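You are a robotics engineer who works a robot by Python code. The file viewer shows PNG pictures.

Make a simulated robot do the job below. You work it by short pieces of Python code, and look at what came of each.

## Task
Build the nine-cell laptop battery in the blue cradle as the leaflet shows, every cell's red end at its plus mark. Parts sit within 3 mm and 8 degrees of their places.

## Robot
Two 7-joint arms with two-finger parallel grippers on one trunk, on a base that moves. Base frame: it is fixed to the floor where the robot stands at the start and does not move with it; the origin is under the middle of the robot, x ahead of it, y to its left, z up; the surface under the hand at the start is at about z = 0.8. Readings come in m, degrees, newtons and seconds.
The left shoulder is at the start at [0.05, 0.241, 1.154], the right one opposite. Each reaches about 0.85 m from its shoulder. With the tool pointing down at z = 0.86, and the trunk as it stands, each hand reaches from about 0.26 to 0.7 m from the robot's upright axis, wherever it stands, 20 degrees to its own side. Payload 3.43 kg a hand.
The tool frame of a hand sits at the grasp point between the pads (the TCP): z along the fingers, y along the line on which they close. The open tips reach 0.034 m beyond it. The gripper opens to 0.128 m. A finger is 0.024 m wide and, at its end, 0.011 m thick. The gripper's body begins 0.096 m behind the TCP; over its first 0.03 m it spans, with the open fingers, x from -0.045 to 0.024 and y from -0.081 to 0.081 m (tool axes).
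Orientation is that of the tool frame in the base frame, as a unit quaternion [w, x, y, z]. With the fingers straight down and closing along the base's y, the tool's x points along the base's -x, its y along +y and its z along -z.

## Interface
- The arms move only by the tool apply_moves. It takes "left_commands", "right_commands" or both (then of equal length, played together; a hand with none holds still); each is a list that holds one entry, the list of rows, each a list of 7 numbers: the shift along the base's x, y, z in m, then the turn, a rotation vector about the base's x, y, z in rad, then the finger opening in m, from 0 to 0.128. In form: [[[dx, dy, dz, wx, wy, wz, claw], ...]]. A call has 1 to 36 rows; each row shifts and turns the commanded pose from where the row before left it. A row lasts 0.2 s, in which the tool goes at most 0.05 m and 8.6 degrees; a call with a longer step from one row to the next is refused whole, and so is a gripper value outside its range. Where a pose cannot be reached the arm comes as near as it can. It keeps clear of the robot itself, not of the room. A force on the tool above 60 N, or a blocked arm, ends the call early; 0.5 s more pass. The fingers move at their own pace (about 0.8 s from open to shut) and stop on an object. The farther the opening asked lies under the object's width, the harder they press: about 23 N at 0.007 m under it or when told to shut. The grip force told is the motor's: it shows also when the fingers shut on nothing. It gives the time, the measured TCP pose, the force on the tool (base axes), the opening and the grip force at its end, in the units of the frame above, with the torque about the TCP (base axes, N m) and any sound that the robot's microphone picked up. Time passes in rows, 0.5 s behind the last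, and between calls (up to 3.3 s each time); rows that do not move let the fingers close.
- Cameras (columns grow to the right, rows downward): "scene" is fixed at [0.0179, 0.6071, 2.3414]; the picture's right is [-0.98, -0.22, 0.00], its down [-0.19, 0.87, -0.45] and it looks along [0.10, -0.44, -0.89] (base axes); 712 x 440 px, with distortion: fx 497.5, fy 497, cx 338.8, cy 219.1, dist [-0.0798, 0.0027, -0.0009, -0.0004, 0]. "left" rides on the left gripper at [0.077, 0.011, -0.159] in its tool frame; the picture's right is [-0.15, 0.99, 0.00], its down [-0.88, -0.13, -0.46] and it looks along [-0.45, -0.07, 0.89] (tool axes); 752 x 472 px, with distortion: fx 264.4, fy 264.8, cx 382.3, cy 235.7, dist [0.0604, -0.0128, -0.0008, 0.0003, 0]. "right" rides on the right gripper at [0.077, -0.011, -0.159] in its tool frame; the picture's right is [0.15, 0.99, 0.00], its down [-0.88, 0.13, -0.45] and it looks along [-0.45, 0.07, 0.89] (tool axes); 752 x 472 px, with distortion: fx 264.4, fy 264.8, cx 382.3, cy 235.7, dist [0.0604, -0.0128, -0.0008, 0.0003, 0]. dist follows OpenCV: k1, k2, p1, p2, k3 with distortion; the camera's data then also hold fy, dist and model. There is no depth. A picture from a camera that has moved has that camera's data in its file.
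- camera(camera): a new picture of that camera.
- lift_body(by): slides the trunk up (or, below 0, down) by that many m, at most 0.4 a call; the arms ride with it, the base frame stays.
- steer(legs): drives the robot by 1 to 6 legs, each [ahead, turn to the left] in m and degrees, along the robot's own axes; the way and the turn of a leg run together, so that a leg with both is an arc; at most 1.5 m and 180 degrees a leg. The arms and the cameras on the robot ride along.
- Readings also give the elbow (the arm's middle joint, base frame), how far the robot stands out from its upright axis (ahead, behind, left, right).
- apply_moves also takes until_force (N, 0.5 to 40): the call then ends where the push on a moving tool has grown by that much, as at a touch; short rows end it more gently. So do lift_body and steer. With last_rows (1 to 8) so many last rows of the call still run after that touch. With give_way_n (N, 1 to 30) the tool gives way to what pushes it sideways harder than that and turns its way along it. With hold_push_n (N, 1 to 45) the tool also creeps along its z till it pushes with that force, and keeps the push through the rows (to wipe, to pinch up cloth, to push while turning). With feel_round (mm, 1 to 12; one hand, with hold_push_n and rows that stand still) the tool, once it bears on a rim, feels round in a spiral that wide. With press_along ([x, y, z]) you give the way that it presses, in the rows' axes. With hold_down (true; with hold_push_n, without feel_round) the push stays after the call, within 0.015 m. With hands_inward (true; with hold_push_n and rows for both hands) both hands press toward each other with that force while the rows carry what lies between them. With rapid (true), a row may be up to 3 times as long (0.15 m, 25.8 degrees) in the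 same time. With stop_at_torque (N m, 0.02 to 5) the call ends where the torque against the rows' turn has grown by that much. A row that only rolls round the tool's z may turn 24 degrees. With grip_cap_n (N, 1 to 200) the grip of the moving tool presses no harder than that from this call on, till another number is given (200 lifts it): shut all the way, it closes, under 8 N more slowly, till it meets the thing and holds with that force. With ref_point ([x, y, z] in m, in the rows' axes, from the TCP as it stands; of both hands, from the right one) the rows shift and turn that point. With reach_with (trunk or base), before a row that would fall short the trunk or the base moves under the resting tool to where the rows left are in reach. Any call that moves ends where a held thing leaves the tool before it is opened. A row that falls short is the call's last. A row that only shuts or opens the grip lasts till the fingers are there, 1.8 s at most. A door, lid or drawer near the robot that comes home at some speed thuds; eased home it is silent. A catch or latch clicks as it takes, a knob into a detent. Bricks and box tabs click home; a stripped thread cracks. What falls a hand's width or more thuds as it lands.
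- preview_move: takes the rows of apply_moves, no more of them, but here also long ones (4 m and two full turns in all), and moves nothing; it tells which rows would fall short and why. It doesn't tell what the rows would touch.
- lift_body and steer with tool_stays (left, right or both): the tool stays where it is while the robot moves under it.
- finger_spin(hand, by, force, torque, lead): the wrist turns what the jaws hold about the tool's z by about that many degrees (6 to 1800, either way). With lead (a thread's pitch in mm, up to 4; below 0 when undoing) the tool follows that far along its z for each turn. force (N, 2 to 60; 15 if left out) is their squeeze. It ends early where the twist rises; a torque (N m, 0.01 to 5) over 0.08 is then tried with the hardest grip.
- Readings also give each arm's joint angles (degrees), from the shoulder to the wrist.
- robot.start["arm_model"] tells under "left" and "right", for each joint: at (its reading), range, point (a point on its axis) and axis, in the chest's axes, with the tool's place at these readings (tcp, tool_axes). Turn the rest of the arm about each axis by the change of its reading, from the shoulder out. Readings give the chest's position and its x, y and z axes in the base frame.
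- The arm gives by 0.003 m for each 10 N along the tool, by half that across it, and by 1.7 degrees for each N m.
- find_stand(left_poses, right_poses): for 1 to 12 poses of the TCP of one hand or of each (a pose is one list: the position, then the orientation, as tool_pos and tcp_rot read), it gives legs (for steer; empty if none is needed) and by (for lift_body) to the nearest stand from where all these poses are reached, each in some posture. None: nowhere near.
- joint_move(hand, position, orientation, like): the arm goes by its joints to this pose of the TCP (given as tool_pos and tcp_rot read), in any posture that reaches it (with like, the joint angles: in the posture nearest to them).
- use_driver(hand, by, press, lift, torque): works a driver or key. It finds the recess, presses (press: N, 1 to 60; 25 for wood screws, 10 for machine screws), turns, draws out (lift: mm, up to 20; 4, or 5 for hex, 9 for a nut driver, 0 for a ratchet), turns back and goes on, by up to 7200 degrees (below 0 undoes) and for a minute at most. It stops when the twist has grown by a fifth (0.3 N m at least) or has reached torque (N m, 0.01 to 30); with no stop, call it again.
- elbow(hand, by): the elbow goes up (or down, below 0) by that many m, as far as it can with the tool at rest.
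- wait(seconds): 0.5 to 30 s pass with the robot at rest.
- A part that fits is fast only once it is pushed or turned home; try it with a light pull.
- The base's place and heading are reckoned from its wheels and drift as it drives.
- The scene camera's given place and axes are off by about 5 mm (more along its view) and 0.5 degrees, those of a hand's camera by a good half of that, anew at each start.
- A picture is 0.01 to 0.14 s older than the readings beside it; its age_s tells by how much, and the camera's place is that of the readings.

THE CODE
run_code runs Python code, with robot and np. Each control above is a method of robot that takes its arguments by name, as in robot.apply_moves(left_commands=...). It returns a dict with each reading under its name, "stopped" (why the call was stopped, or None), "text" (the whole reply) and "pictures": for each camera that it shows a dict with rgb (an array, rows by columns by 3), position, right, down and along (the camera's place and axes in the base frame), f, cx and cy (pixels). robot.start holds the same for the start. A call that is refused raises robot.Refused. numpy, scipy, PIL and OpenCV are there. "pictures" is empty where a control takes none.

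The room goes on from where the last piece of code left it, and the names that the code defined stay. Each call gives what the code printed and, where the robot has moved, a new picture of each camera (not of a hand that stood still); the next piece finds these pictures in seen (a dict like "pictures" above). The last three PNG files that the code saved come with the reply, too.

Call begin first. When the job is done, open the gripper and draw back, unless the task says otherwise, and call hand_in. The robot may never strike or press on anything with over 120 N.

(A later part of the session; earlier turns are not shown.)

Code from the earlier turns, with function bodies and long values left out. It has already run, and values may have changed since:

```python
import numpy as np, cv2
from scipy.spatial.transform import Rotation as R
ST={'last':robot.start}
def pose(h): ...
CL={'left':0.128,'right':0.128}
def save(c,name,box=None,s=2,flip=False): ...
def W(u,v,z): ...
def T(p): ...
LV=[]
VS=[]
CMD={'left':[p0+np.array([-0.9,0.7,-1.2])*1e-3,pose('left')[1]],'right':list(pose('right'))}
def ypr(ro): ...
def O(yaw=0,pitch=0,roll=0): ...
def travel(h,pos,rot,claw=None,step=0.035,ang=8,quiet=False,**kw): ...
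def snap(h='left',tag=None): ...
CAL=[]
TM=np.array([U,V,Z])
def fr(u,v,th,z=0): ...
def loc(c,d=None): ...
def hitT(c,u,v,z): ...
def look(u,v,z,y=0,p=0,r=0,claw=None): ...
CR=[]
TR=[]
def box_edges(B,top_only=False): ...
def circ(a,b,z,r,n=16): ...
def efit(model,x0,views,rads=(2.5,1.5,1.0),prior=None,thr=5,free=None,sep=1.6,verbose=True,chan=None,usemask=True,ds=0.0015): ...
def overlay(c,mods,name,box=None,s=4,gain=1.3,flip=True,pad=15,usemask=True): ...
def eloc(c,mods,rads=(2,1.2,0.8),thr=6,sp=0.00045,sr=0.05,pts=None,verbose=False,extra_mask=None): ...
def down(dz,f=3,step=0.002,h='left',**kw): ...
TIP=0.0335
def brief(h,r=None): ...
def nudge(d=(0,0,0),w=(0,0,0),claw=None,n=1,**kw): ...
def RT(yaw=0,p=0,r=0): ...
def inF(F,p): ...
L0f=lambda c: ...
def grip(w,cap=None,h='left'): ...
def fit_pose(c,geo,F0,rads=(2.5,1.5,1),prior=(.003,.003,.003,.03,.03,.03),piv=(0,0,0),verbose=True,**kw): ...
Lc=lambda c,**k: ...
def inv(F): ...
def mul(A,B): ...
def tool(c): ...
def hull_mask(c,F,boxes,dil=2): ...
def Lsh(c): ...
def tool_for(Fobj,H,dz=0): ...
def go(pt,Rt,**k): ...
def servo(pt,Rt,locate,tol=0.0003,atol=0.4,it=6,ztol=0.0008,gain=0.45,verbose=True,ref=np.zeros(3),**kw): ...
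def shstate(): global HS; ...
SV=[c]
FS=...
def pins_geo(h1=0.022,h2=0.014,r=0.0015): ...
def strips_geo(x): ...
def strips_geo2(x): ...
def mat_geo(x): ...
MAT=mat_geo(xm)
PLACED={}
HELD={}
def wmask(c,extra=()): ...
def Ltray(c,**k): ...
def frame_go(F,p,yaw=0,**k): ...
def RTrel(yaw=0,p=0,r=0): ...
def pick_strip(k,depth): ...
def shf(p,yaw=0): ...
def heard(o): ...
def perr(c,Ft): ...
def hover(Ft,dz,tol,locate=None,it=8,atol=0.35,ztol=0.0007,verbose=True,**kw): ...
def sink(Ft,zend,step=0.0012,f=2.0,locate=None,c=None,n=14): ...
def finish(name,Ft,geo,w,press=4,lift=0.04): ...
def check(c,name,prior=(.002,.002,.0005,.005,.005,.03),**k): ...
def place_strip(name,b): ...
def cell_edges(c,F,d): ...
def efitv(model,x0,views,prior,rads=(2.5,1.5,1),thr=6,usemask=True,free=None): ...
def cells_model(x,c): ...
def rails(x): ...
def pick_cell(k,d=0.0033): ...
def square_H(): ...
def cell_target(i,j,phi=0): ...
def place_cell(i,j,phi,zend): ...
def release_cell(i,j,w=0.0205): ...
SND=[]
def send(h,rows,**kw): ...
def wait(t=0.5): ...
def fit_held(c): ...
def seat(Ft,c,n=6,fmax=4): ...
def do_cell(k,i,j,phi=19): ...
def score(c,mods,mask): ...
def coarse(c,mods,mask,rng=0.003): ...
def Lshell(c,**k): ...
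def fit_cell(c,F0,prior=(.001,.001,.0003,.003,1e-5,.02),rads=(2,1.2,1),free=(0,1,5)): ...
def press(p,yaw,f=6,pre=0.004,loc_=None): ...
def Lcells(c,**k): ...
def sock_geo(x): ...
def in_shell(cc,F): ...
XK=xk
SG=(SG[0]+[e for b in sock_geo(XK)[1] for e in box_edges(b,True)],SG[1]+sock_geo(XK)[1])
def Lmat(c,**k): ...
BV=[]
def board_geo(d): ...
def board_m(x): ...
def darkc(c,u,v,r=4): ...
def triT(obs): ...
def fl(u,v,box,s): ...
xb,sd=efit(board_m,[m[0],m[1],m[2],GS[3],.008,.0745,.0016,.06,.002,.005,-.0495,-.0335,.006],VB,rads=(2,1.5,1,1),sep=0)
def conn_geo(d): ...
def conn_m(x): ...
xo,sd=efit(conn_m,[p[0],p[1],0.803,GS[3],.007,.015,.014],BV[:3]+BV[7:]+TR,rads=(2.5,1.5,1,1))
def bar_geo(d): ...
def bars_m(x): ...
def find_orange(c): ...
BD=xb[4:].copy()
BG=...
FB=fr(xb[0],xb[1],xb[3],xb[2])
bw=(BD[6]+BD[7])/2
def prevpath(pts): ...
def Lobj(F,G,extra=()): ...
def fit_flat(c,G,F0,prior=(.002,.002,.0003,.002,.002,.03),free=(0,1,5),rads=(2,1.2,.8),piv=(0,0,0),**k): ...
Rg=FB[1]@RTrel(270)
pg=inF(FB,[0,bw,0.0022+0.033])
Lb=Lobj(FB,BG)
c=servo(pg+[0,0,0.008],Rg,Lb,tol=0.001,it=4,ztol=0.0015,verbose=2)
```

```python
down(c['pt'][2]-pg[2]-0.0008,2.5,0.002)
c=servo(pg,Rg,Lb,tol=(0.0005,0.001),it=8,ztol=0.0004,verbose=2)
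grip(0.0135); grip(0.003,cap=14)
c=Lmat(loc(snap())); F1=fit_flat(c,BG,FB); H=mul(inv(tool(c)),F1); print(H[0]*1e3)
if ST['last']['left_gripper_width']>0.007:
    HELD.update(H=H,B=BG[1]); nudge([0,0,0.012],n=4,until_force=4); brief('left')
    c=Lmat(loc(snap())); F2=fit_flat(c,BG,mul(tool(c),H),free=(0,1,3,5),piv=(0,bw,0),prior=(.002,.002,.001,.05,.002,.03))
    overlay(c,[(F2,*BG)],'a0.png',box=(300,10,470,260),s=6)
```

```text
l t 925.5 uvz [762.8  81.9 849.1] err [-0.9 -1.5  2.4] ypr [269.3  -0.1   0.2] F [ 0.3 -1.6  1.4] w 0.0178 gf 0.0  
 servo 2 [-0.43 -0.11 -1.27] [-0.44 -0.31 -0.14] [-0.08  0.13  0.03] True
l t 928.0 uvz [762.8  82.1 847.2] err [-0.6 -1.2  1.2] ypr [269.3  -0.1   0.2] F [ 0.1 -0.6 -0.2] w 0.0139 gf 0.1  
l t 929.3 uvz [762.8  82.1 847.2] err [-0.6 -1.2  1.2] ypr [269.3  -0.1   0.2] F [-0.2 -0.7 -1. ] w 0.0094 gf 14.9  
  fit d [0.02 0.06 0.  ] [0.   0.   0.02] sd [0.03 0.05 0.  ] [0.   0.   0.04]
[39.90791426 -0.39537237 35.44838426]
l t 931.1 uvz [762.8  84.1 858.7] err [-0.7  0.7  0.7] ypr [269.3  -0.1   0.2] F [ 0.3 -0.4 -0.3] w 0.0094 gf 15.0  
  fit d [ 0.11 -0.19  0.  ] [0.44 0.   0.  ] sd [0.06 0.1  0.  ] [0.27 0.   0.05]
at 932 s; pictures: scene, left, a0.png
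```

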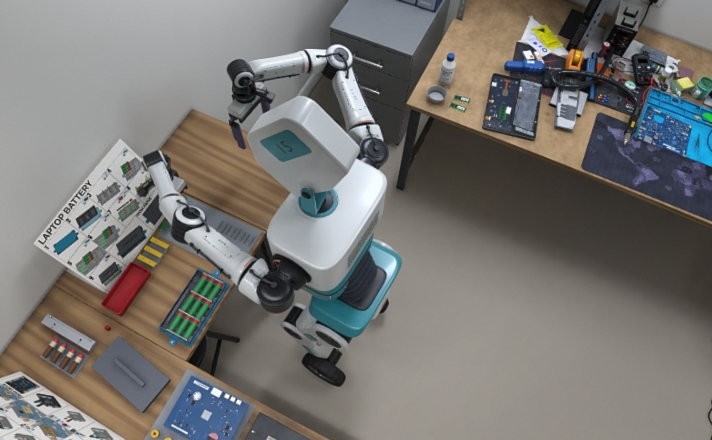

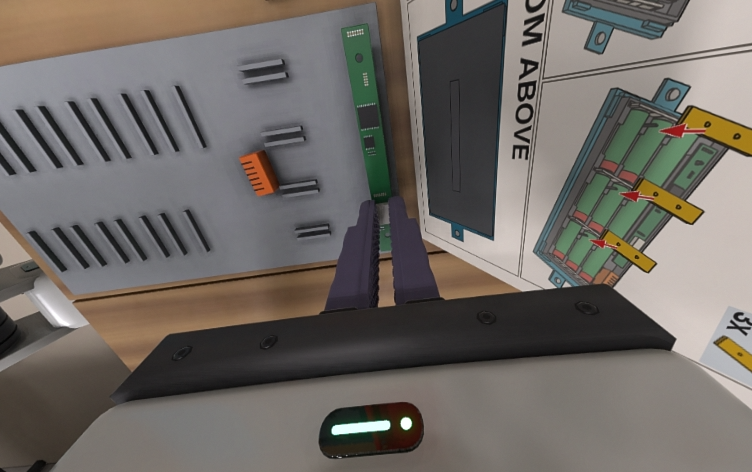

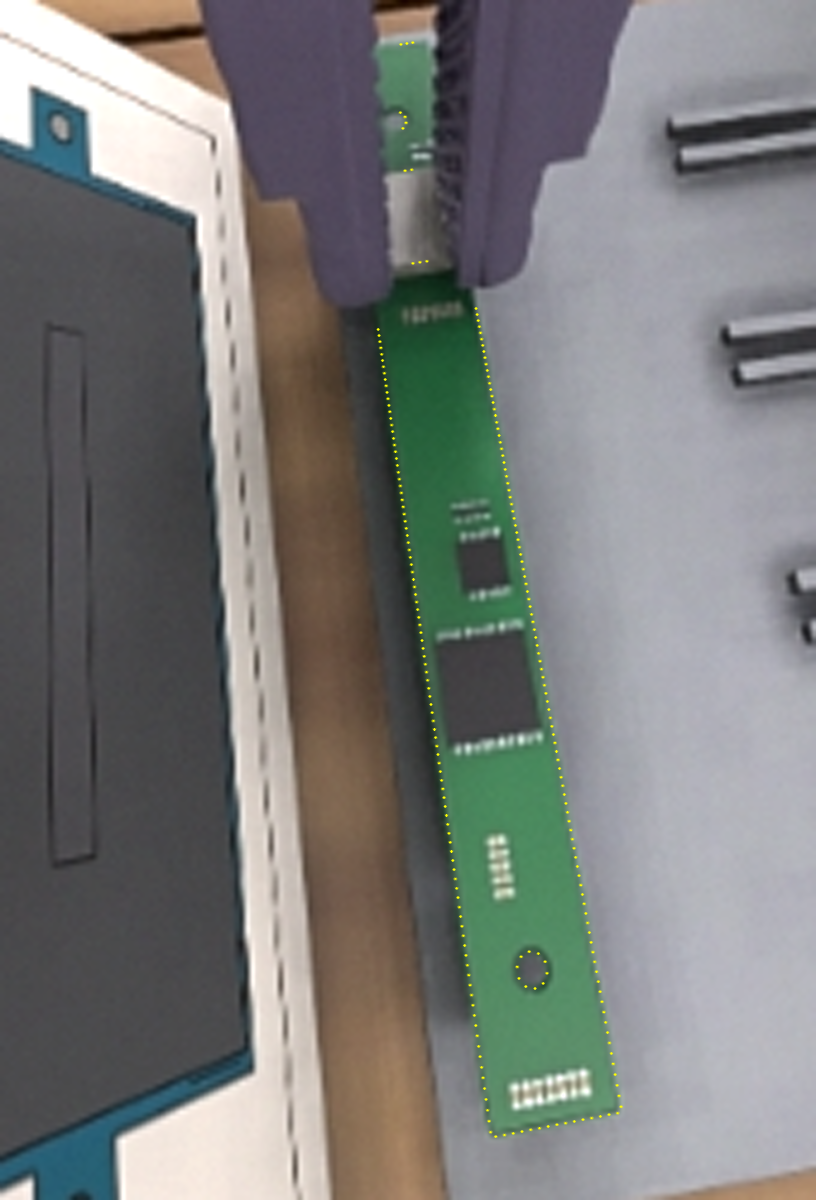

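```python
F2=fit_flat(c,BG,mul(tool(c),HELD['H']),piv=(0,bw,0)); HELD['H']=mul(inv(tool(c)),F2)
nudge([-0.01,0,0.035],n=3)
Ft=shf([0.0547,0.02483,0.0092]); SND.clear()
go(*tool_for(Ft,HELD['H'],0.04),step=0.025)
go(*tool_for(Ft,HELD['H'],0.014),step=0.01)
c=hover(Ft,0.011,0.001,it=4,ztol=0.0015,atol=0.25,verbose=2)
F2=fit_flat(c,BG,mul(tool(c),HELD['H']),piv=(0,bw,0)); HELD['H']=mul(inv(tool(c)),F2)
c=hover(Ft,0.0072,0.0003,it=10,ztol=0.0006,atol=0.25,verbose=2)
overlay(c,[(mul(tool(c),HELD['H']),*BG),(FS,*SG),(FS,*pins_geo(0.021,0.013,0.0012))],'a0.png',box=(300,10,470,260),s=6,gain=1.5)
print(perr(c,Ft))
```

```text
fit d [ 0.12 -0.04  0.  ] [0.   0.   0.04] sd [0.06 0.05 0.  ] [0.   0.   0.04]
l t 935.9 uvz [561.6 355.  896.3] err [0.6 1.5 0.3] ypr [269.3  -0.5   0.3] F [0.8 0.1 0.3] w 0.0094 gf 15.1  
l t 936.8 uvz [561.7 352.8 870.3] err [ 0.6 -0.8  0.3] ypr [269.3  -0.5   0.1] F [-0.3 -0.3 -0.5] w 0.0094 gf 15.3  
 servo 2 [-0.48  0.87 -3.07] [-0.43  0.22 -0.53] [-0.23  0.08 -0.16] True
  fit d [-0.2  -0.54  0.  ] [ 0.    0.   -0.29] sd [0.06 0.05 0.  ] [0.   0.   0.05]

Python died in this piece (out of memory, or a crash in a library). The names are as they were before it; the robot is as its last call left it.
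at 945 s; pictures: scene, left
```

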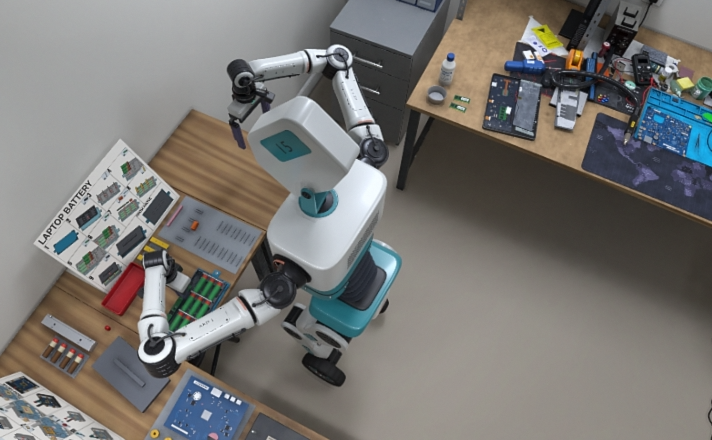

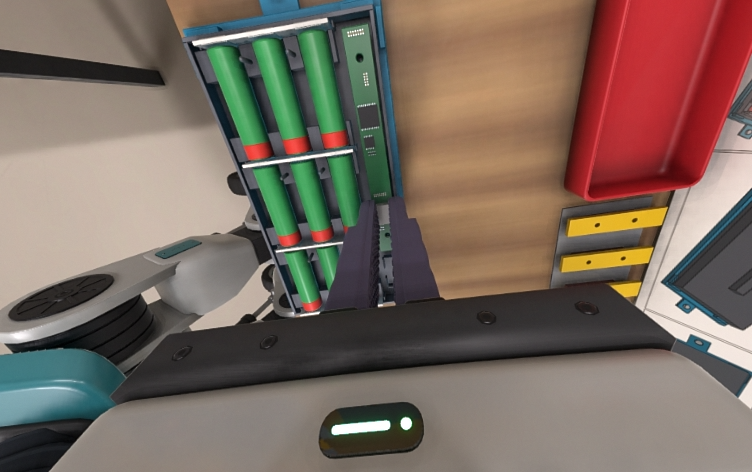

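```python
import gc
keep={id(x) for L_ in (BV,CAL,CR,TR,SV,LV) for x in L_}
for cc in VS:
    for k in('f32','spl','mask'): cc.pop(k,None)
    if id(cc) not in keep: cc.pop('rgb',None)
SVs=None; gc.collect()
_snap=snap
def snap(h='left',tag=None):
    for cc in VS[-12:-6]:
        for k in('f32','spl','mask'): cc.pop(k,None)
    for cc in VS[-60:-40]:
        if not cc.get('keep') and id(cc) not in keep: cc.pop('rgb',None)
    return _snap(h,tag)
wait(0.5); CMD['left']=list(pose('left')); CL['left']=0.003; brief('left')
Ft=shf([0.0547,0.02483,0.0092]); SND.clear()
c=Lshell(loc(snap()),verbose=True)
F2=fit_flat(c,BG,mul(tool(c),HELD['H']),piv=(0,bw,0)); HELD['H']=mul(inv(tool(c)),F2)
print(perr(c,Ft),T(ST['last']['left_mean force']))
overlay(c,[(mul(tool(c),HELD['H']),*BG),(FS,*SG),(FS,*pins_geo(0.021,0.013,0.0012))],'a0.png',box=(300,10,470,260),s=6,gain=1.5)
import resource; print(resource.getrusage(resource.RUSAGE_SELF).ru_maxrss/1e6)
```

```text
l t 945.1 uvz [559.9 354.8 864.4] err [0. 0. 0.] ypr [269.3  -0.5   0.1] F [ 0.2 -0.4 -0.3] w 0.0094 gf 14.3  
loc n 785 med 0.17 d [ 0.19 -0.4  -0.57] [0.01 0.   0.05] tcp [560.53 354.48 863.27] ypr [269.27  -0.38   0.22]
  fit d [ 0.11 -0.57  0.  ] [ 0.    0.   -0.21] sd [0.07 0.04 0.  ] [0.   0.   0.06]
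(array([-0.00038235,  0.0005296 ,  0.00745049]), array([ 0.19896726, -0.14618335, -0.14564411])) [ 0.53259381 -0.23988295 -0.14      ]
7.824444
at 946 s; pictures: scene, a0.png
```

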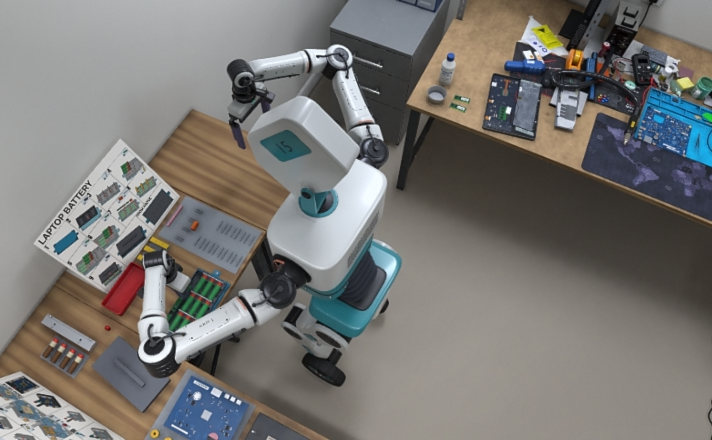

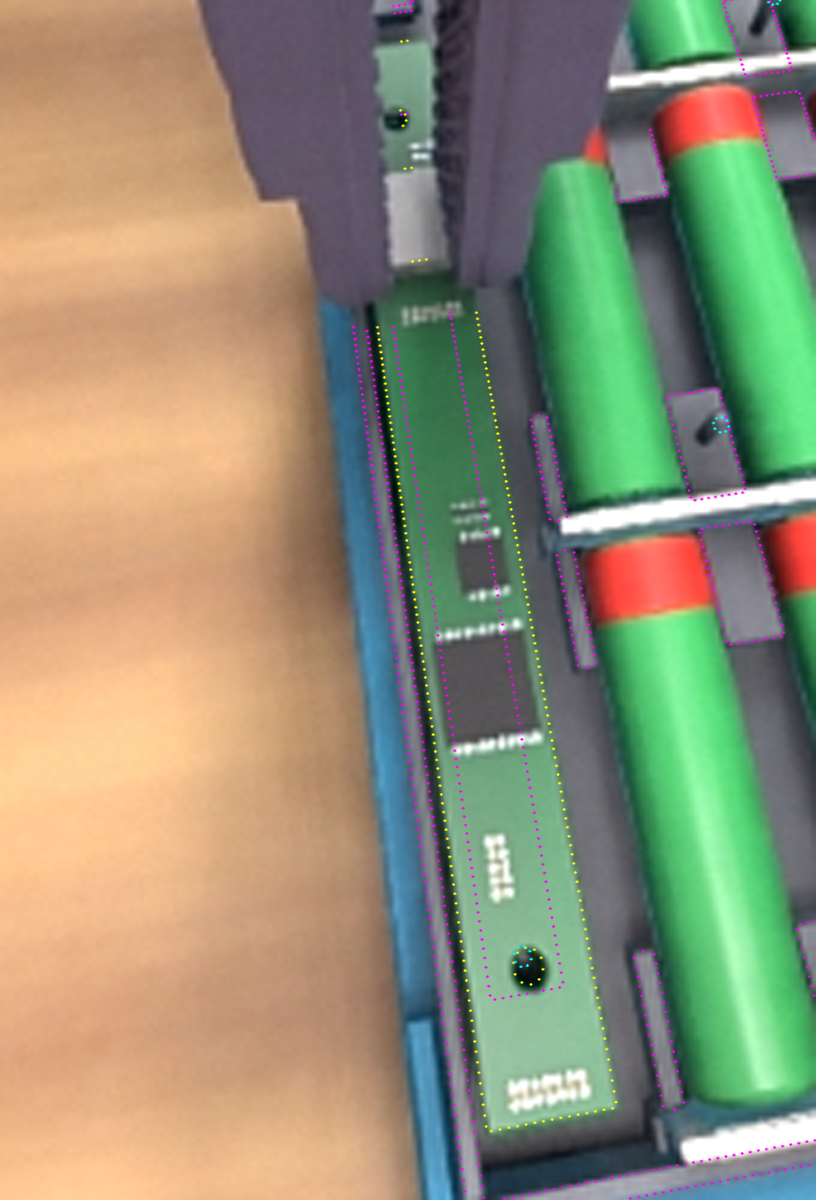

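```python
H=HELD['H']; HELD['H']=(H[0]+H[1]@np.array([0,0.0002,0]),H[1])
c=hover(Ft,0.0068,0.0003,it=10,ztol=0.0006,atol=0.3,verbose=2)
c,ok=sink(Ft,0.001,step=0.001,f=1.5,c=c)
overlay(c,[(mul(tool(c),HELD['H']),*BG)],'a0.png',box=(300,10,470,260),s=6,gain=1.5)
```

```text
servo 2 [ 0.38 -0.73 -0.64] [-0.07  0.18  0.57] [-0.2   0.07  0.12] True
  sink [ 0.05 -0.1   6.27] [ 0.19 -0.07 -0.1 ] F [0.1 0.2 0. ]  
  sink [-0.5   0.65  4.29] [ 0.17 -0.11 -0.12] F [-0.3 -0.3  0.5]  
  sink [-0.43 -0.67  3.5 ] [ 0.25 -0.13 -0.11] F [ 0.3 -0.   0.2]  
  sink [-0.38 -0.62  3.69] [ 0.27 -0.12 -0.13] F [-0.   0.4  0.3]  
  sink [-0.36 -0.57  2.64] [ 0.23 -0.12 -0.11] F [ 0.2  0.5 -0.1]  
  sink [-0.36 -0.69  0.19] [ 0.21 -0.19 -0.13] F [ 0.5  0.1 -0.1]
at 953 s; pictures: scene, left, a0.png
```

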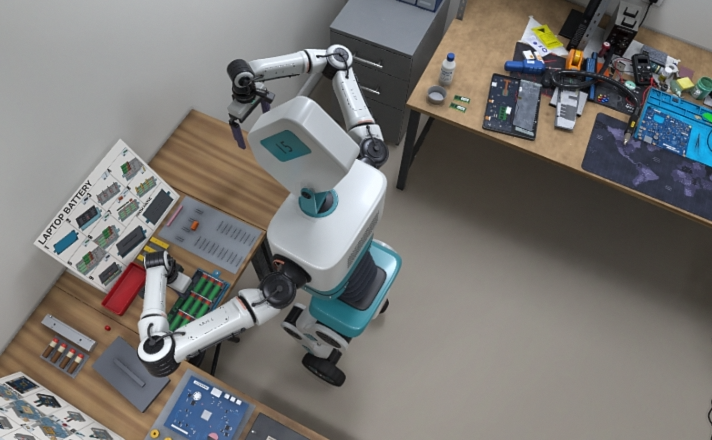

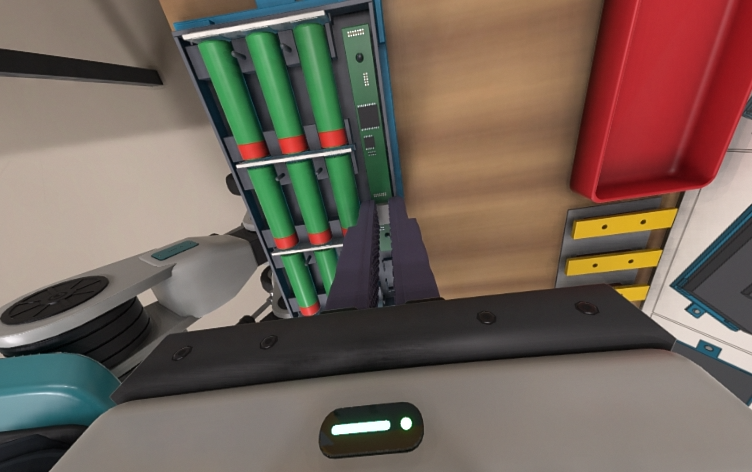

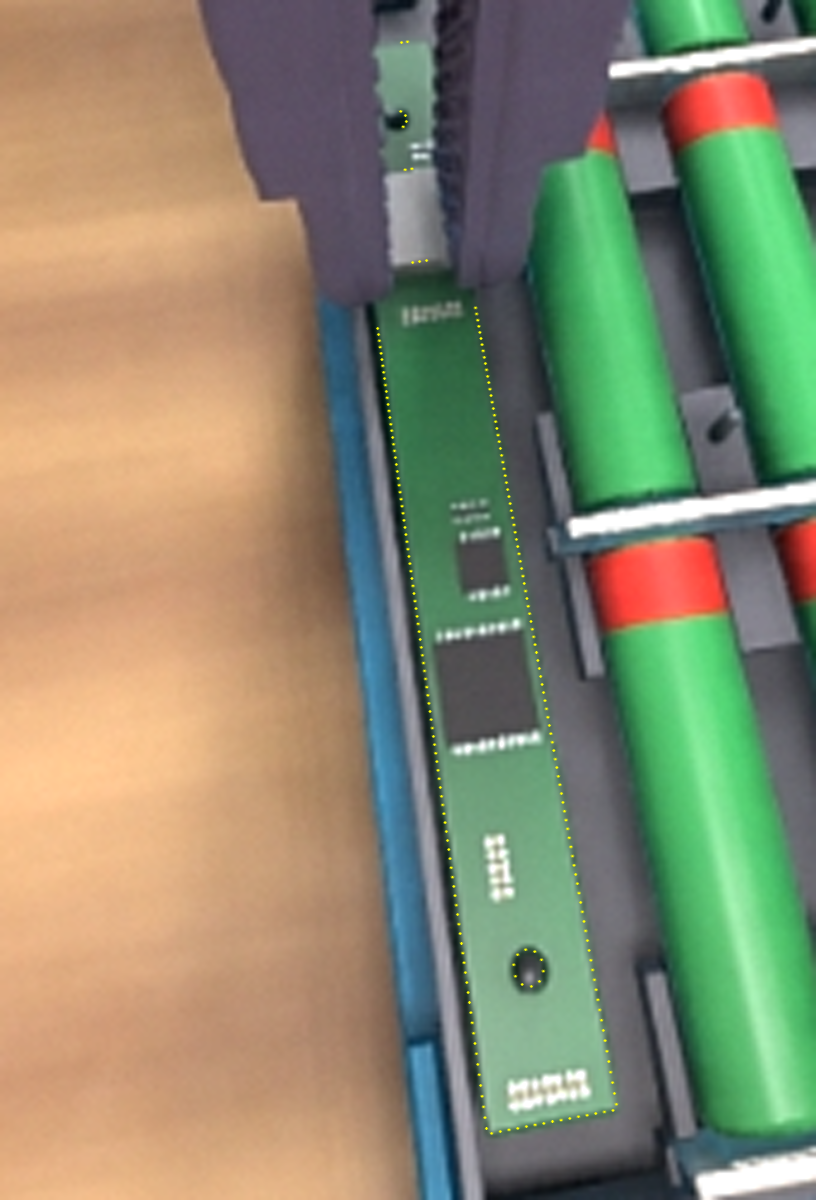

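```python
sn,c=seat(Ft,c,n=5,fmax=3); print(sn)
```

```text
seat [ 0.21 -0.19 -0.02] [-0.8  0.4  2.2]
  seat [ 0.21 -0.19 -0.05] [-0.6  0.8  2.7]
  seat [ 0.21 -0.19 -0.04] [-0.8  0.5  2.2]
  seat [ 0.23 -0.16 -0.31] [-0.6  0.9  4.6]
False
at 956 s; pictures: scene
```

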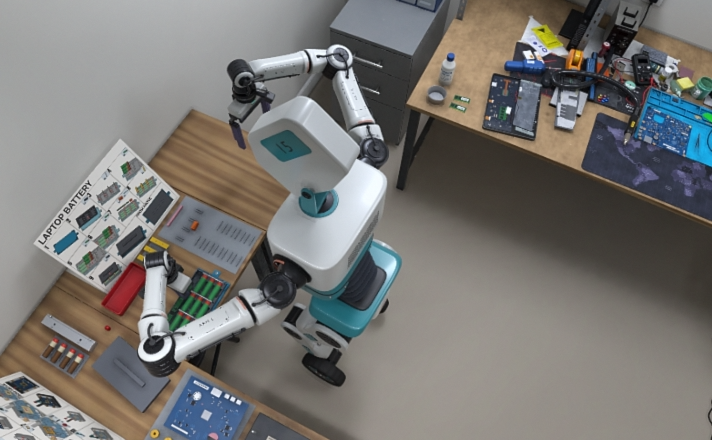

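```python
nudge([0,0,0.0015]); grip(0.0135); HELD.clear(); PLACED['board']=(Ft,*BG)
nudge([0,0,0.012],n=4,until_force=4); nudge([0,0,0.02],n=2)
c=Lshell(loc(snap())); F2=fit_flat(c,BG,Ft)
if not SND:
    c=press([0.0512,0.010,0.0092],270,f=6,pre=0.005)
print(SND)
c=Lshell(loc(snap())); F2=fit_flat(c,BG,Ft)
overlay(c,[(Ft,*BG)],'a0.png',box=(300,10,470,260),s=6,gain=1.5)
```

```text
l t 957.8 uvz [560.3 353.6 856.7] err [-0.4 -2.1  0.3] ypr [269.3  -0.2  -0. ] F [-2.1  0.6  3.3] w 0.0128 gf 0.1  
  fit d [-0.14  0.45  0.  ] [ 0.    0.   -0.35] sd [0.03 0.08 0.  ] [0.   0.   0.04]
 servo 5 [-0.36  0.12  0.67] [-0.03 -0.03  0.05] True
   ** 968.0 ['heard: snap']
l t 968.0 uvz [557.8 378.  854.7] err [ 0.3 -2.1  0. ] ypr [269.3  -0.1  -0.1] F [-0.5 -0.1  0.1] w 0.0 gf 18.5 stopped in row 9 (left hand): the force on the tool changed by as much as was asked ['heard: snap']
 tip at [51.88  9.9   8.71] [-0.1 -0.1  0.3]
[(968.0, ['heard: snap'])]
  fit d [-0.09 -0.74  0.  ] [ 0.    0.   -0.39] sd [0.06 0.06 0.  ] [0.   0.   0.08]
at 970 s; pictures: scene, left, a0.png
```

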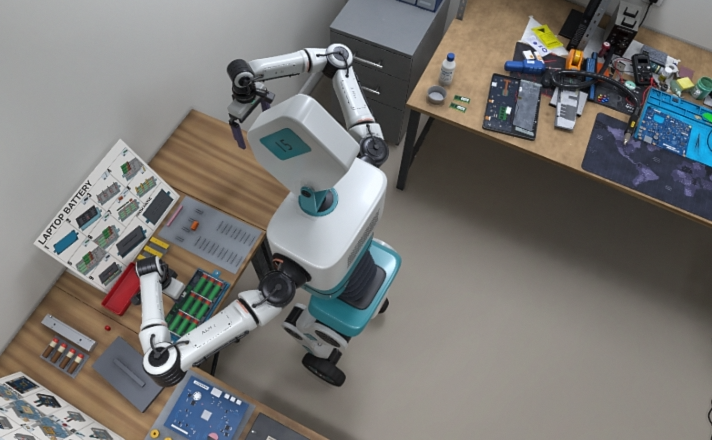

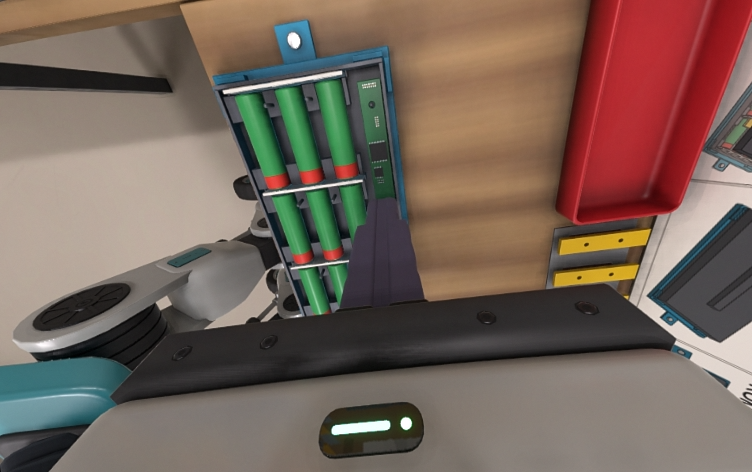

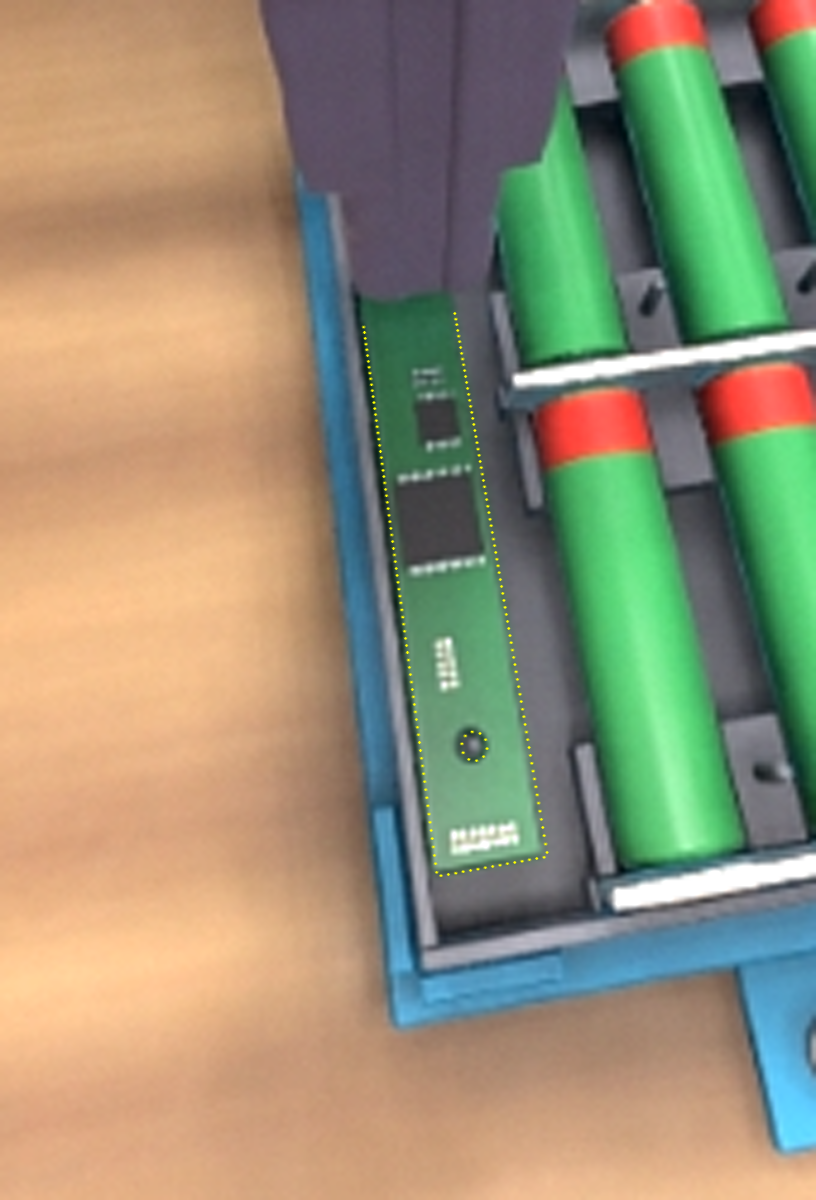

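```python
CGd=np.array([.0069,.015,.0148]); CG=conn_geo(CGd)
travel('left',W(.60,.25,.90),O(220),claw=0.038)
c=Lmat(look(.665,.125,.885,184)); print(find_orange(c))
FO=fr(xo[0],xo[1],xo[3],0.8028); FO=fit_flat(c,CG,FO,rads=(2.5,1.5,1))
overlay(c,[(FO,*CG)],'a0.png',s=12,gain=1.2,pad=25)
```

```text
l t 971.7 uvz [600.  249.8 897.5] err [ 0.  -0.2 -2.5] ypr [219.8   0.6  -0. ] F [ 0.5 -0.1 -0.4] w 0.038 gf 0.1  
l t 973.2 uvz [664.9 124.7 885.2] err [-0.1 -0.3  0.2] ypr [184.    0.4   0.2] F [-0.2  0.5 -0.1] w 0.038 gf 0.1  
[[675.4, 125.6]]
  fit d [0.84 0.01 0.  ] [0.   0.   0.18] sd [0.06 0.09 0.  ] [0.  0.  0.4]
at 974 s; pictures: scene, left, a0.png
```

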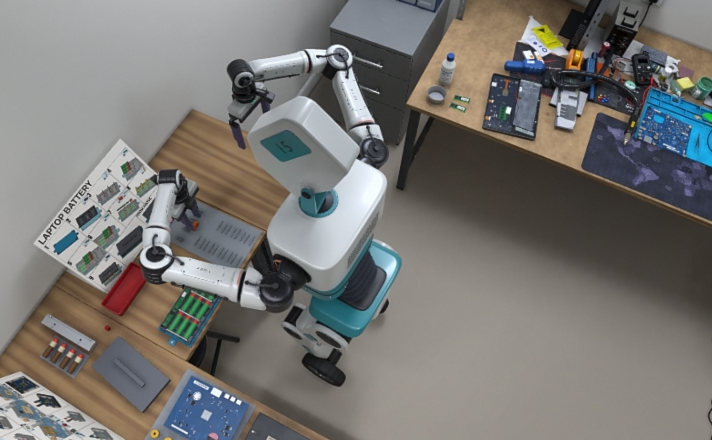

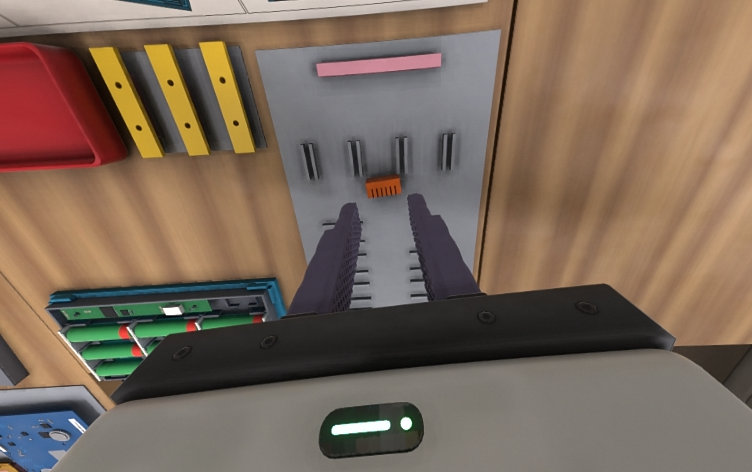

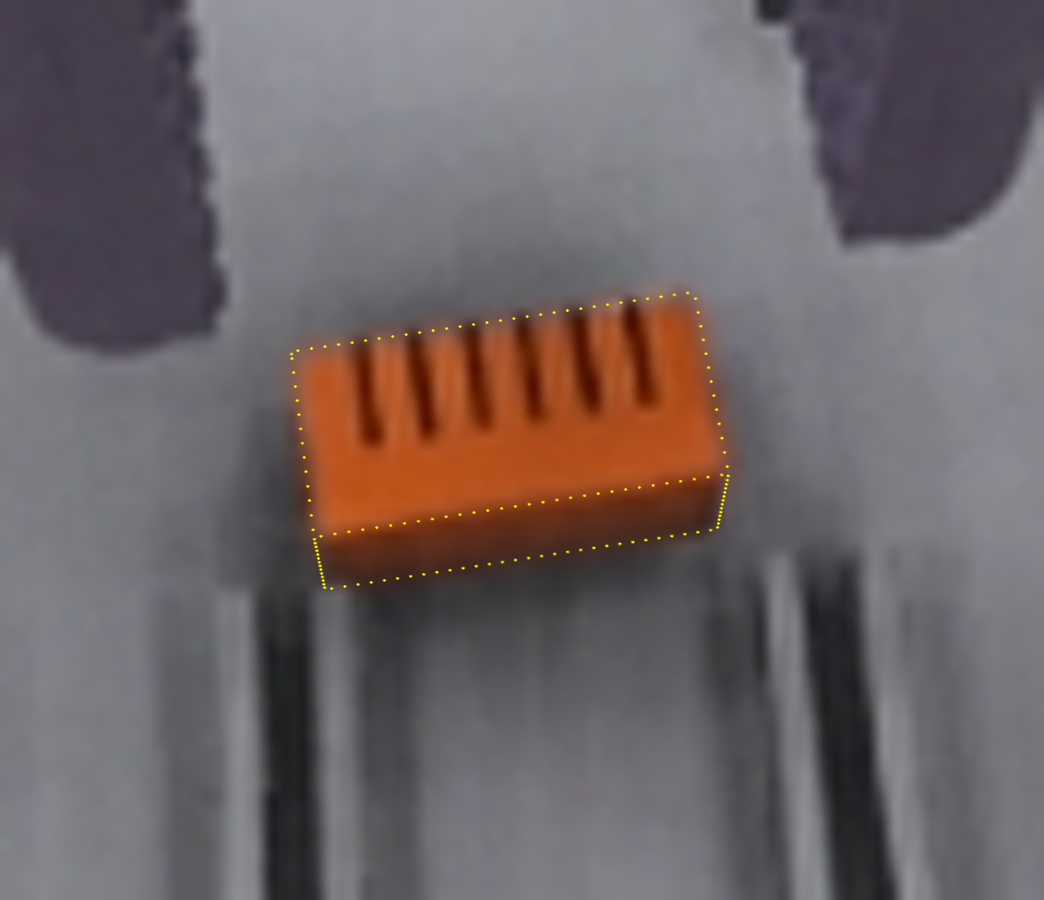

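```python
xo2,sd=efit(conn_m,[.6737,.1252,0.803,xo[3],.007,.015,.0155],BV[:4]+[BV[7],c,c,c],rads=(1.5,1,1),free=[0,1,3,4,5,6]);print((xo2*1e3).round(2),(sd*1e3).round(2))
CGd=np.array([.007,.015,xo2[6]]); CG=conn_geo(CGd); FO=fr(xo2[0],xo2[1],xo2[3],0.803)
Rg=FO[1]@RTrel(180); pg=inF(FO,[0,0,CGd[2]-0.0042+0.033]); Lo=Lobj(FO,CG)
go(pg+[0,0,0.014],Rg,step=0.01)
c=servo(pg+[0,0,0.010],Rg,Lo,tol=0.001,it=4,ztol=0.0015,verbose=2)
down(c['pt'][2]-pg[2]-0.0008,2.5,0.002)
c=servo(pg,Rg,Lo,tol=(0.001,0.0006),it=8,ztol=0.0004,verbose=2)
grip(0.0335); grip(0.02,cap=14)
c=Lmat(loc(snap())); F1=fit_flat(c,CG,FO); H=mul(inv(tool(c)),F1); print(H[0]*1e3)
HELD.update(H=H,B=CG[1]); nudge([0,0,0.012],n=4,until_force=4); nudge([0,0,0.035],n=3); brief('left')
c=Lmat(loc(snap())); F2=fit_flat(c,CG,mul(tool(c),H)); HELD['H']=H=mul(inv(tool(c)),F2); print(H[0]*1e3,np.degrees(R.from_matrix(H[1]@RTrel(180)).as_rotvec()))
overlay(c,[(F2,*CG)],'a0.png',s=12,gain=1.2,pad=25)
```

```text
n 560 med px 0.194
[673.79 125.3  803.    71.75   6.93  14.93  13.65] [0.03 0.02 0.   2.72 0.03 0.02 0.06]
l t 974.6 uvz [674.6 123.1 857.2] err [ 0.8 -2.2 -2.2] ypr [184.    0.4  -0.2] F [ 0.2 -0.  -0.2] w 0.038 gf 0.1  
 servo 3 [ 3.21 -0.65 -3.05] [-3.83  0.91  0.69] [-0.35 -0.2   0.48] [-0.22 -0.24  0.08] True
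l t 981.0 uvz [672.6 123.4 845.7] err [-0.6 -2.  -2.9] ypr [184.2   0.4  -0.1] F [-0.9  0.3 -1.7] w 0.038 gf 0.1  
 servo 5 [4.29 0.92 0.22] [1.06 0.59 0.72] [-3.97  0.17 -0.41] [-0.81 -0.   -1.28] [-0.97 -0.   -0.18] [-0.18 -0.2   0.02] True
l t 986.9 uvz [674.3 125.7 846.3] err [ 0.7 -0.5 -1.8] ypr [184.    0.1  -0.2] F [ 0.2 -0.5 -0.9] w 0.0338 gf 0.0  
l t 988.2 uvz [674.3 125.7 846.4] err [ 0.7 -0.5 -1.7] ypr [184.    0.1  -0.2] F [-0.2  0.   0.1] w 0.029 gf 13.3  
  fit d [ 0.26 -0.01  0.  ] [ 0.    0.   -1.05] sd [0.1 2.  0. ] [0.   0.   0.83]
[-0.56414798  0.05803992 42.76140059]
l t 991.0 uvz [672.7 124.9 893. ] err [-0.9 -1.3 -2.1] ypr [184.    0.1  -0.2] F [ 0.5  0.6 -1.3] w 0.029 gf 13.3  
  fit d [ 0.03 -0.    0.  ] [0.   0.   0.54] sd [0.06 2.   0.  ] [0.   0.   0.48]
[-0.53768808  0.05937319 42.76130921] [-0.19740754  0.18873947  0.5002224 ]
at 992 s; pictures: scene, left, a0.png
```

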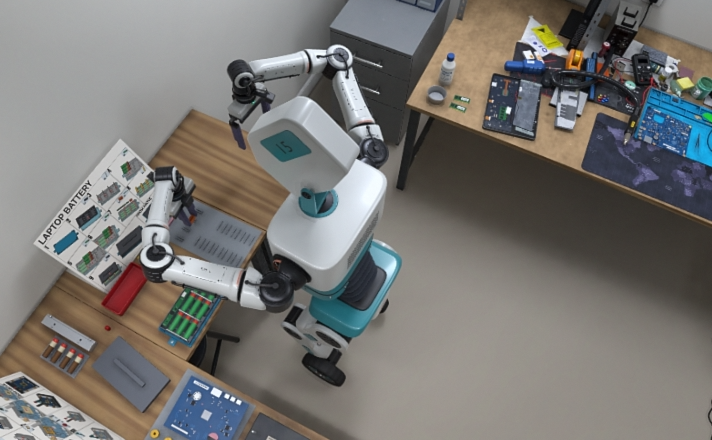

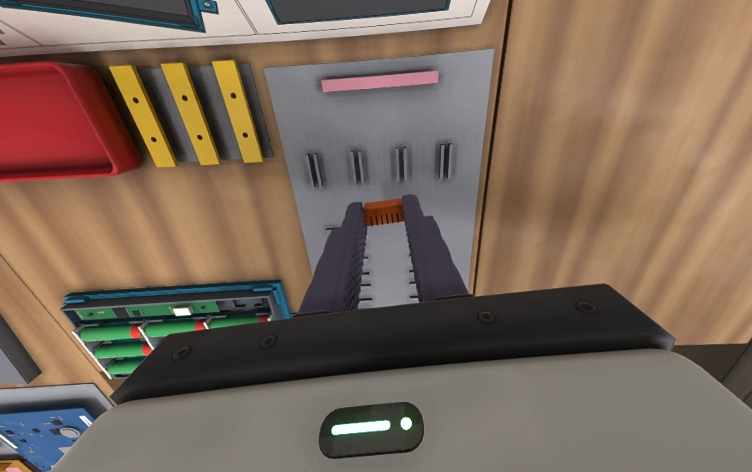

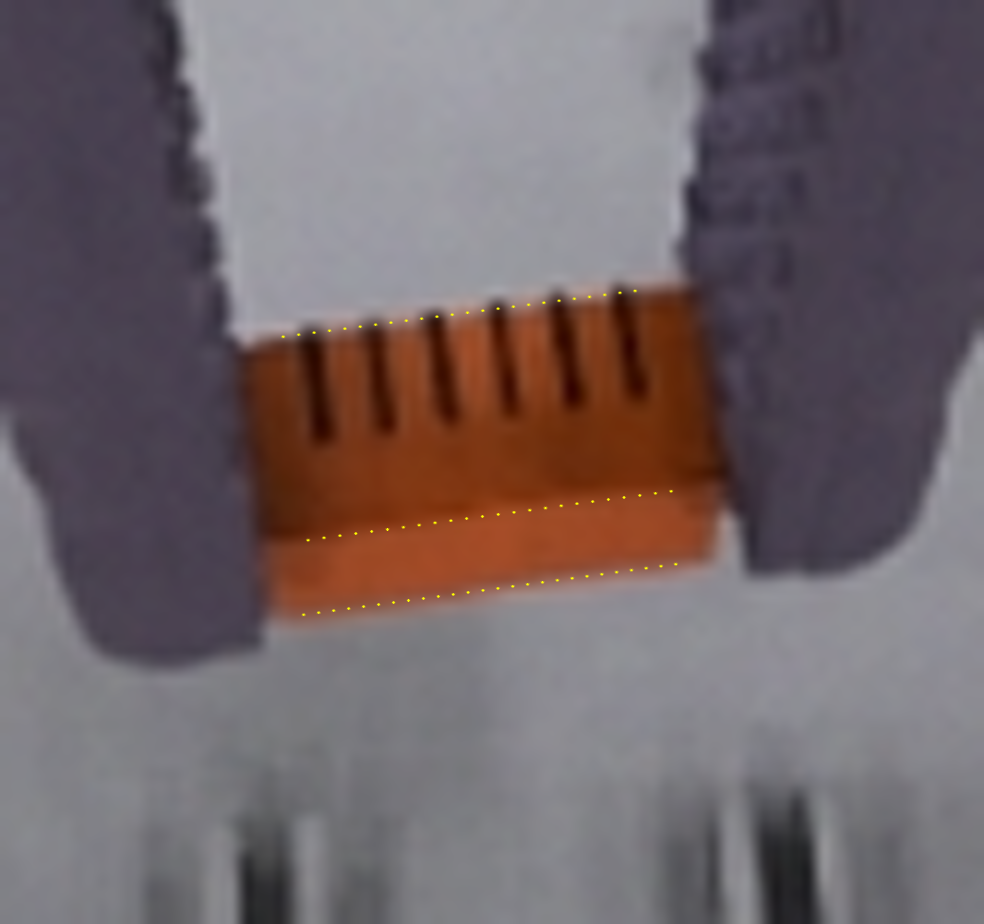

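```python
H=HELD['H']; HELD['H']=(np.array([H[0][0],-0.0002,H[0][2]]),R.from_euler('z',0.15,degrees=True).as_matrix()@RTrel(180).T)
Ft=shf([XK[0],XK[1],-0.0005],180); SND.clear()
t=tool_for(Ft,HELD['H'],0.045); print(ypr(R.from_matrix(TM.T@t[1])))
go(*t); go(*tool_for(Ft,HELD['H'],0.018),step=0.01)
c=hover(Ft,0.015,0.0008,it=4,ztol=0.0015,verbose=2)
F2=fit_flat(c,CG,mul(tool(c),HELD['H']),free=(0,))
c,ok=sink(Ft,0.008,step=0.002,c=c)
c=hover(Ft,0.0063,0.00025,it=12,ztol=0.0007,verbose=2)
overlay(c,[(mul(tool(c),HELD['H']),*CG),(FS,*SG)],'a0.png',box=(325,150,445,250),s=12,gain=1.4)
```

```text
[-0.57788832 -0.06247789  0.07900695]
l t 996.8 uvz [562.4 288.9 896.2] err [ 3.3 -0.3 -2.3] ypr [-0.7  0.2 -0.1] F [-0.2 -0.4  0.6] w 0.029 gf 12.9  
l t 997.8 uvz [559.7 287.2 869. ] err [ 0.5 -2.  -2.5] ypr [-0.3  0.1 -0.1] F [ 0.7 -0.4  0.9] w 0.029 gf 13.2  
 servo 2 [-0.87  0.27 -0.21] [ 0.02  0.67 -0.25] [ 0.15  0.34 -0.15] True
  fit d [0.01 0.   0.  ] [0. 0. 0.] sd [0.07 0.   0.  ] [0. 0. 0.]
  sink [-0.06 -0.67 13.03] [-0.16 -0.33  0.13] F [-0.   0.3 -0.3]  
  sink [ 0.81 -0.26 11.04] [-0.19 -0.33  0.11] F [-0.   0.1 -0. ]  
  sink [ 0.41 -0.5   9.66] [-0.18 -0.36  0.15] F [ 0.1 -0.3  0. ]  
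  sink [ 0.35 -0.6   7.4 ] [-0.18 -0.29  0.12] F [-0.1 -0.1  0.2]  
 servo 13 [-0.39  0.6  -1.17] [-0.37  0.53 -0.31] [ 0.02 -0.42 -0.13] [ 0.   -0.34 -0.11] [ 0.01 -0.34 -0.13] [-0.86 -0.76 -0.12] [-0.33  0.63  0.89] [-0.43  0.54  0.84] [0.39 0.28 0.02] [ 0.16 -0.43 -0.02] [ 0.15 -0.36 -0.94] [ 0.17 -0.43 -0.88] [ 0.22 -0.43 -0.07] [ 0.23  0.38 -0.12] False
at 1015 s; pictures: scene, left, a0.png
```

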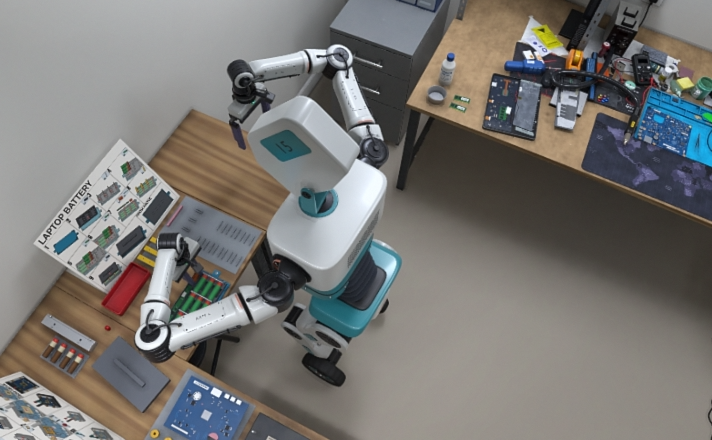

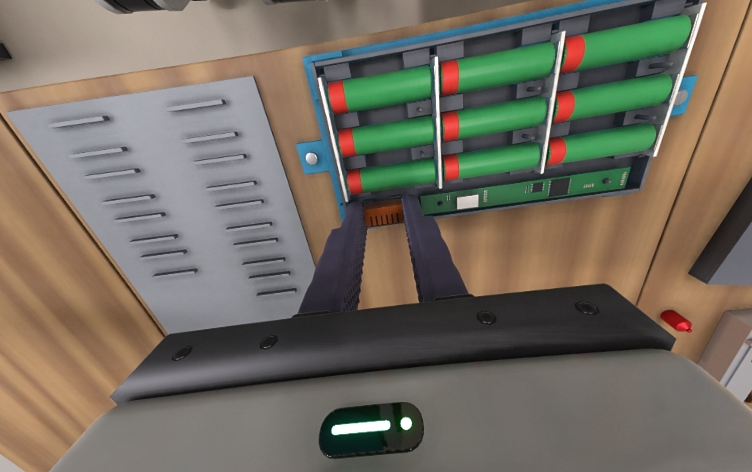

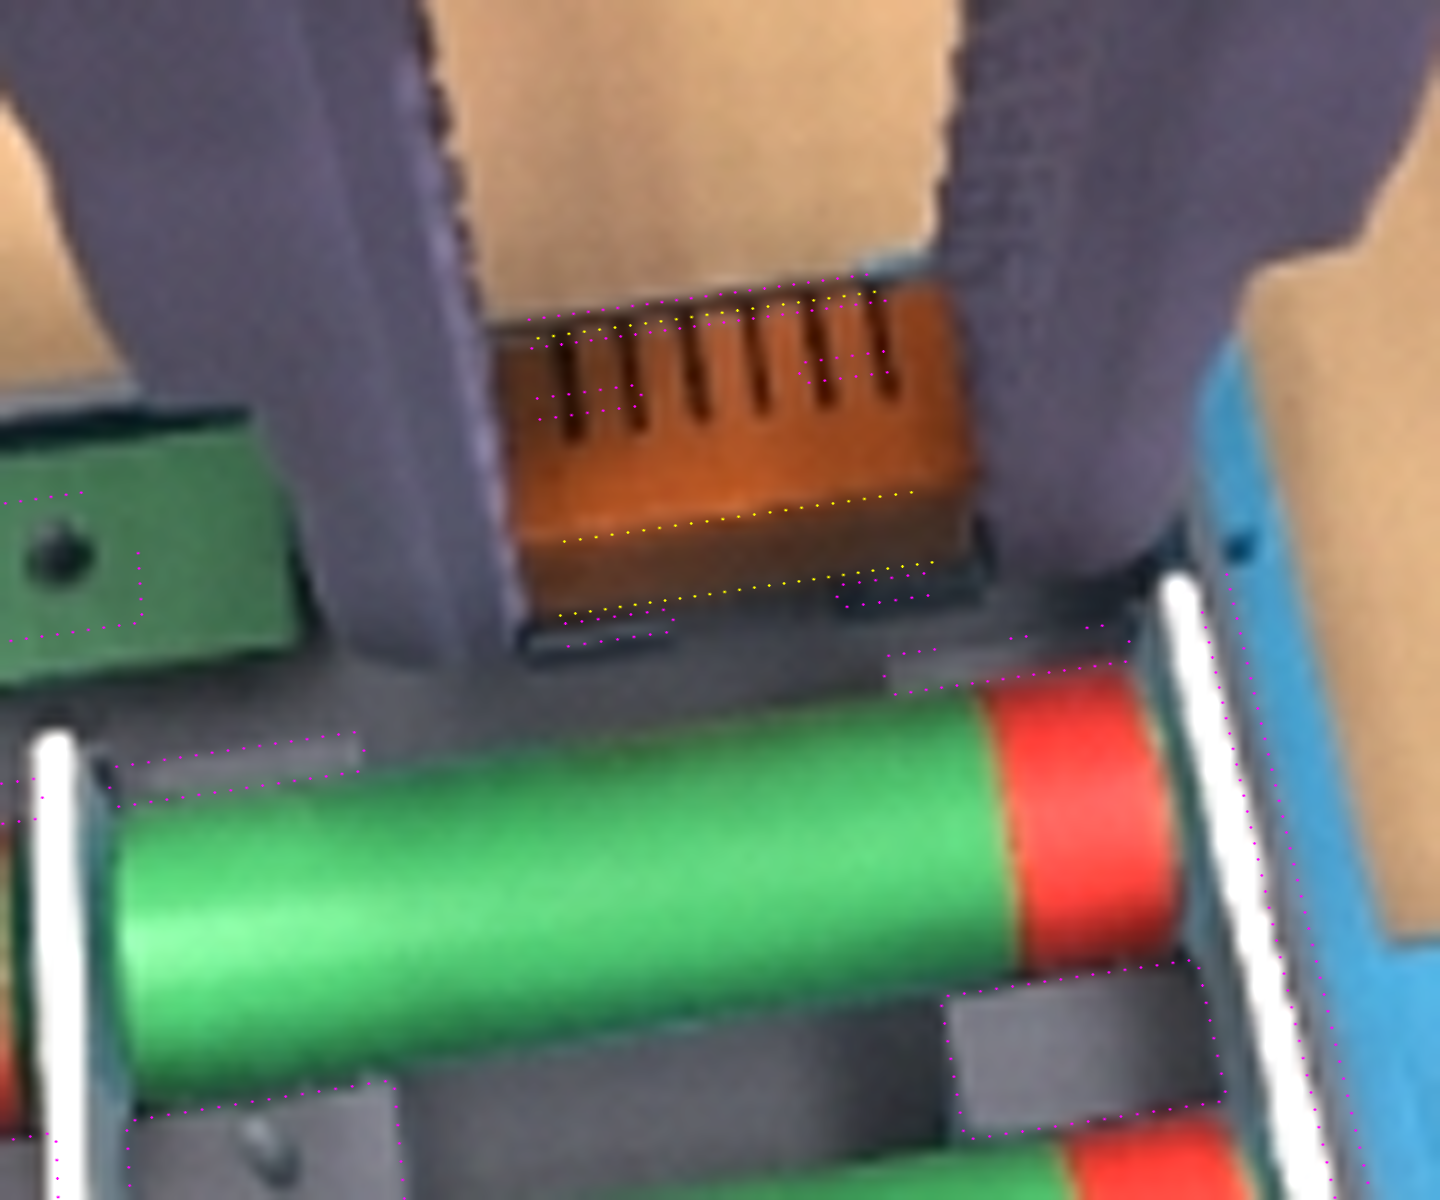

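```python
c,ok=sink(Ft,0.0026,step=0.001,f=1.5,c=c)
overlay(c,[(mul(tool(c),HELD['H']),*CG)],'a0.png',box=(325,150,445,250),s=12,gain=1.4)
```

```text
sink [ 0.22 -0.49  5.24] [-0.17 -0.36  0.13] F [ 0.1 -0.4 -0.4]  
  sink [ 0.28 -0.42  5.32] [-0.17 -0.37  0.15] F [-0.1 -0.3 -0.4]  
  sink [ 0.24 -0.39  4.32] [-0.16 -0.33  0.14] F [-0.2 -0.1 -0.2]  
  sink [ 0.14 -0.59  4.16] [-0.16 -0.35  0.13] F [ 0.3 -0.3  0.1] STOP
at 1020 s; pictures: scene, a0.png
```

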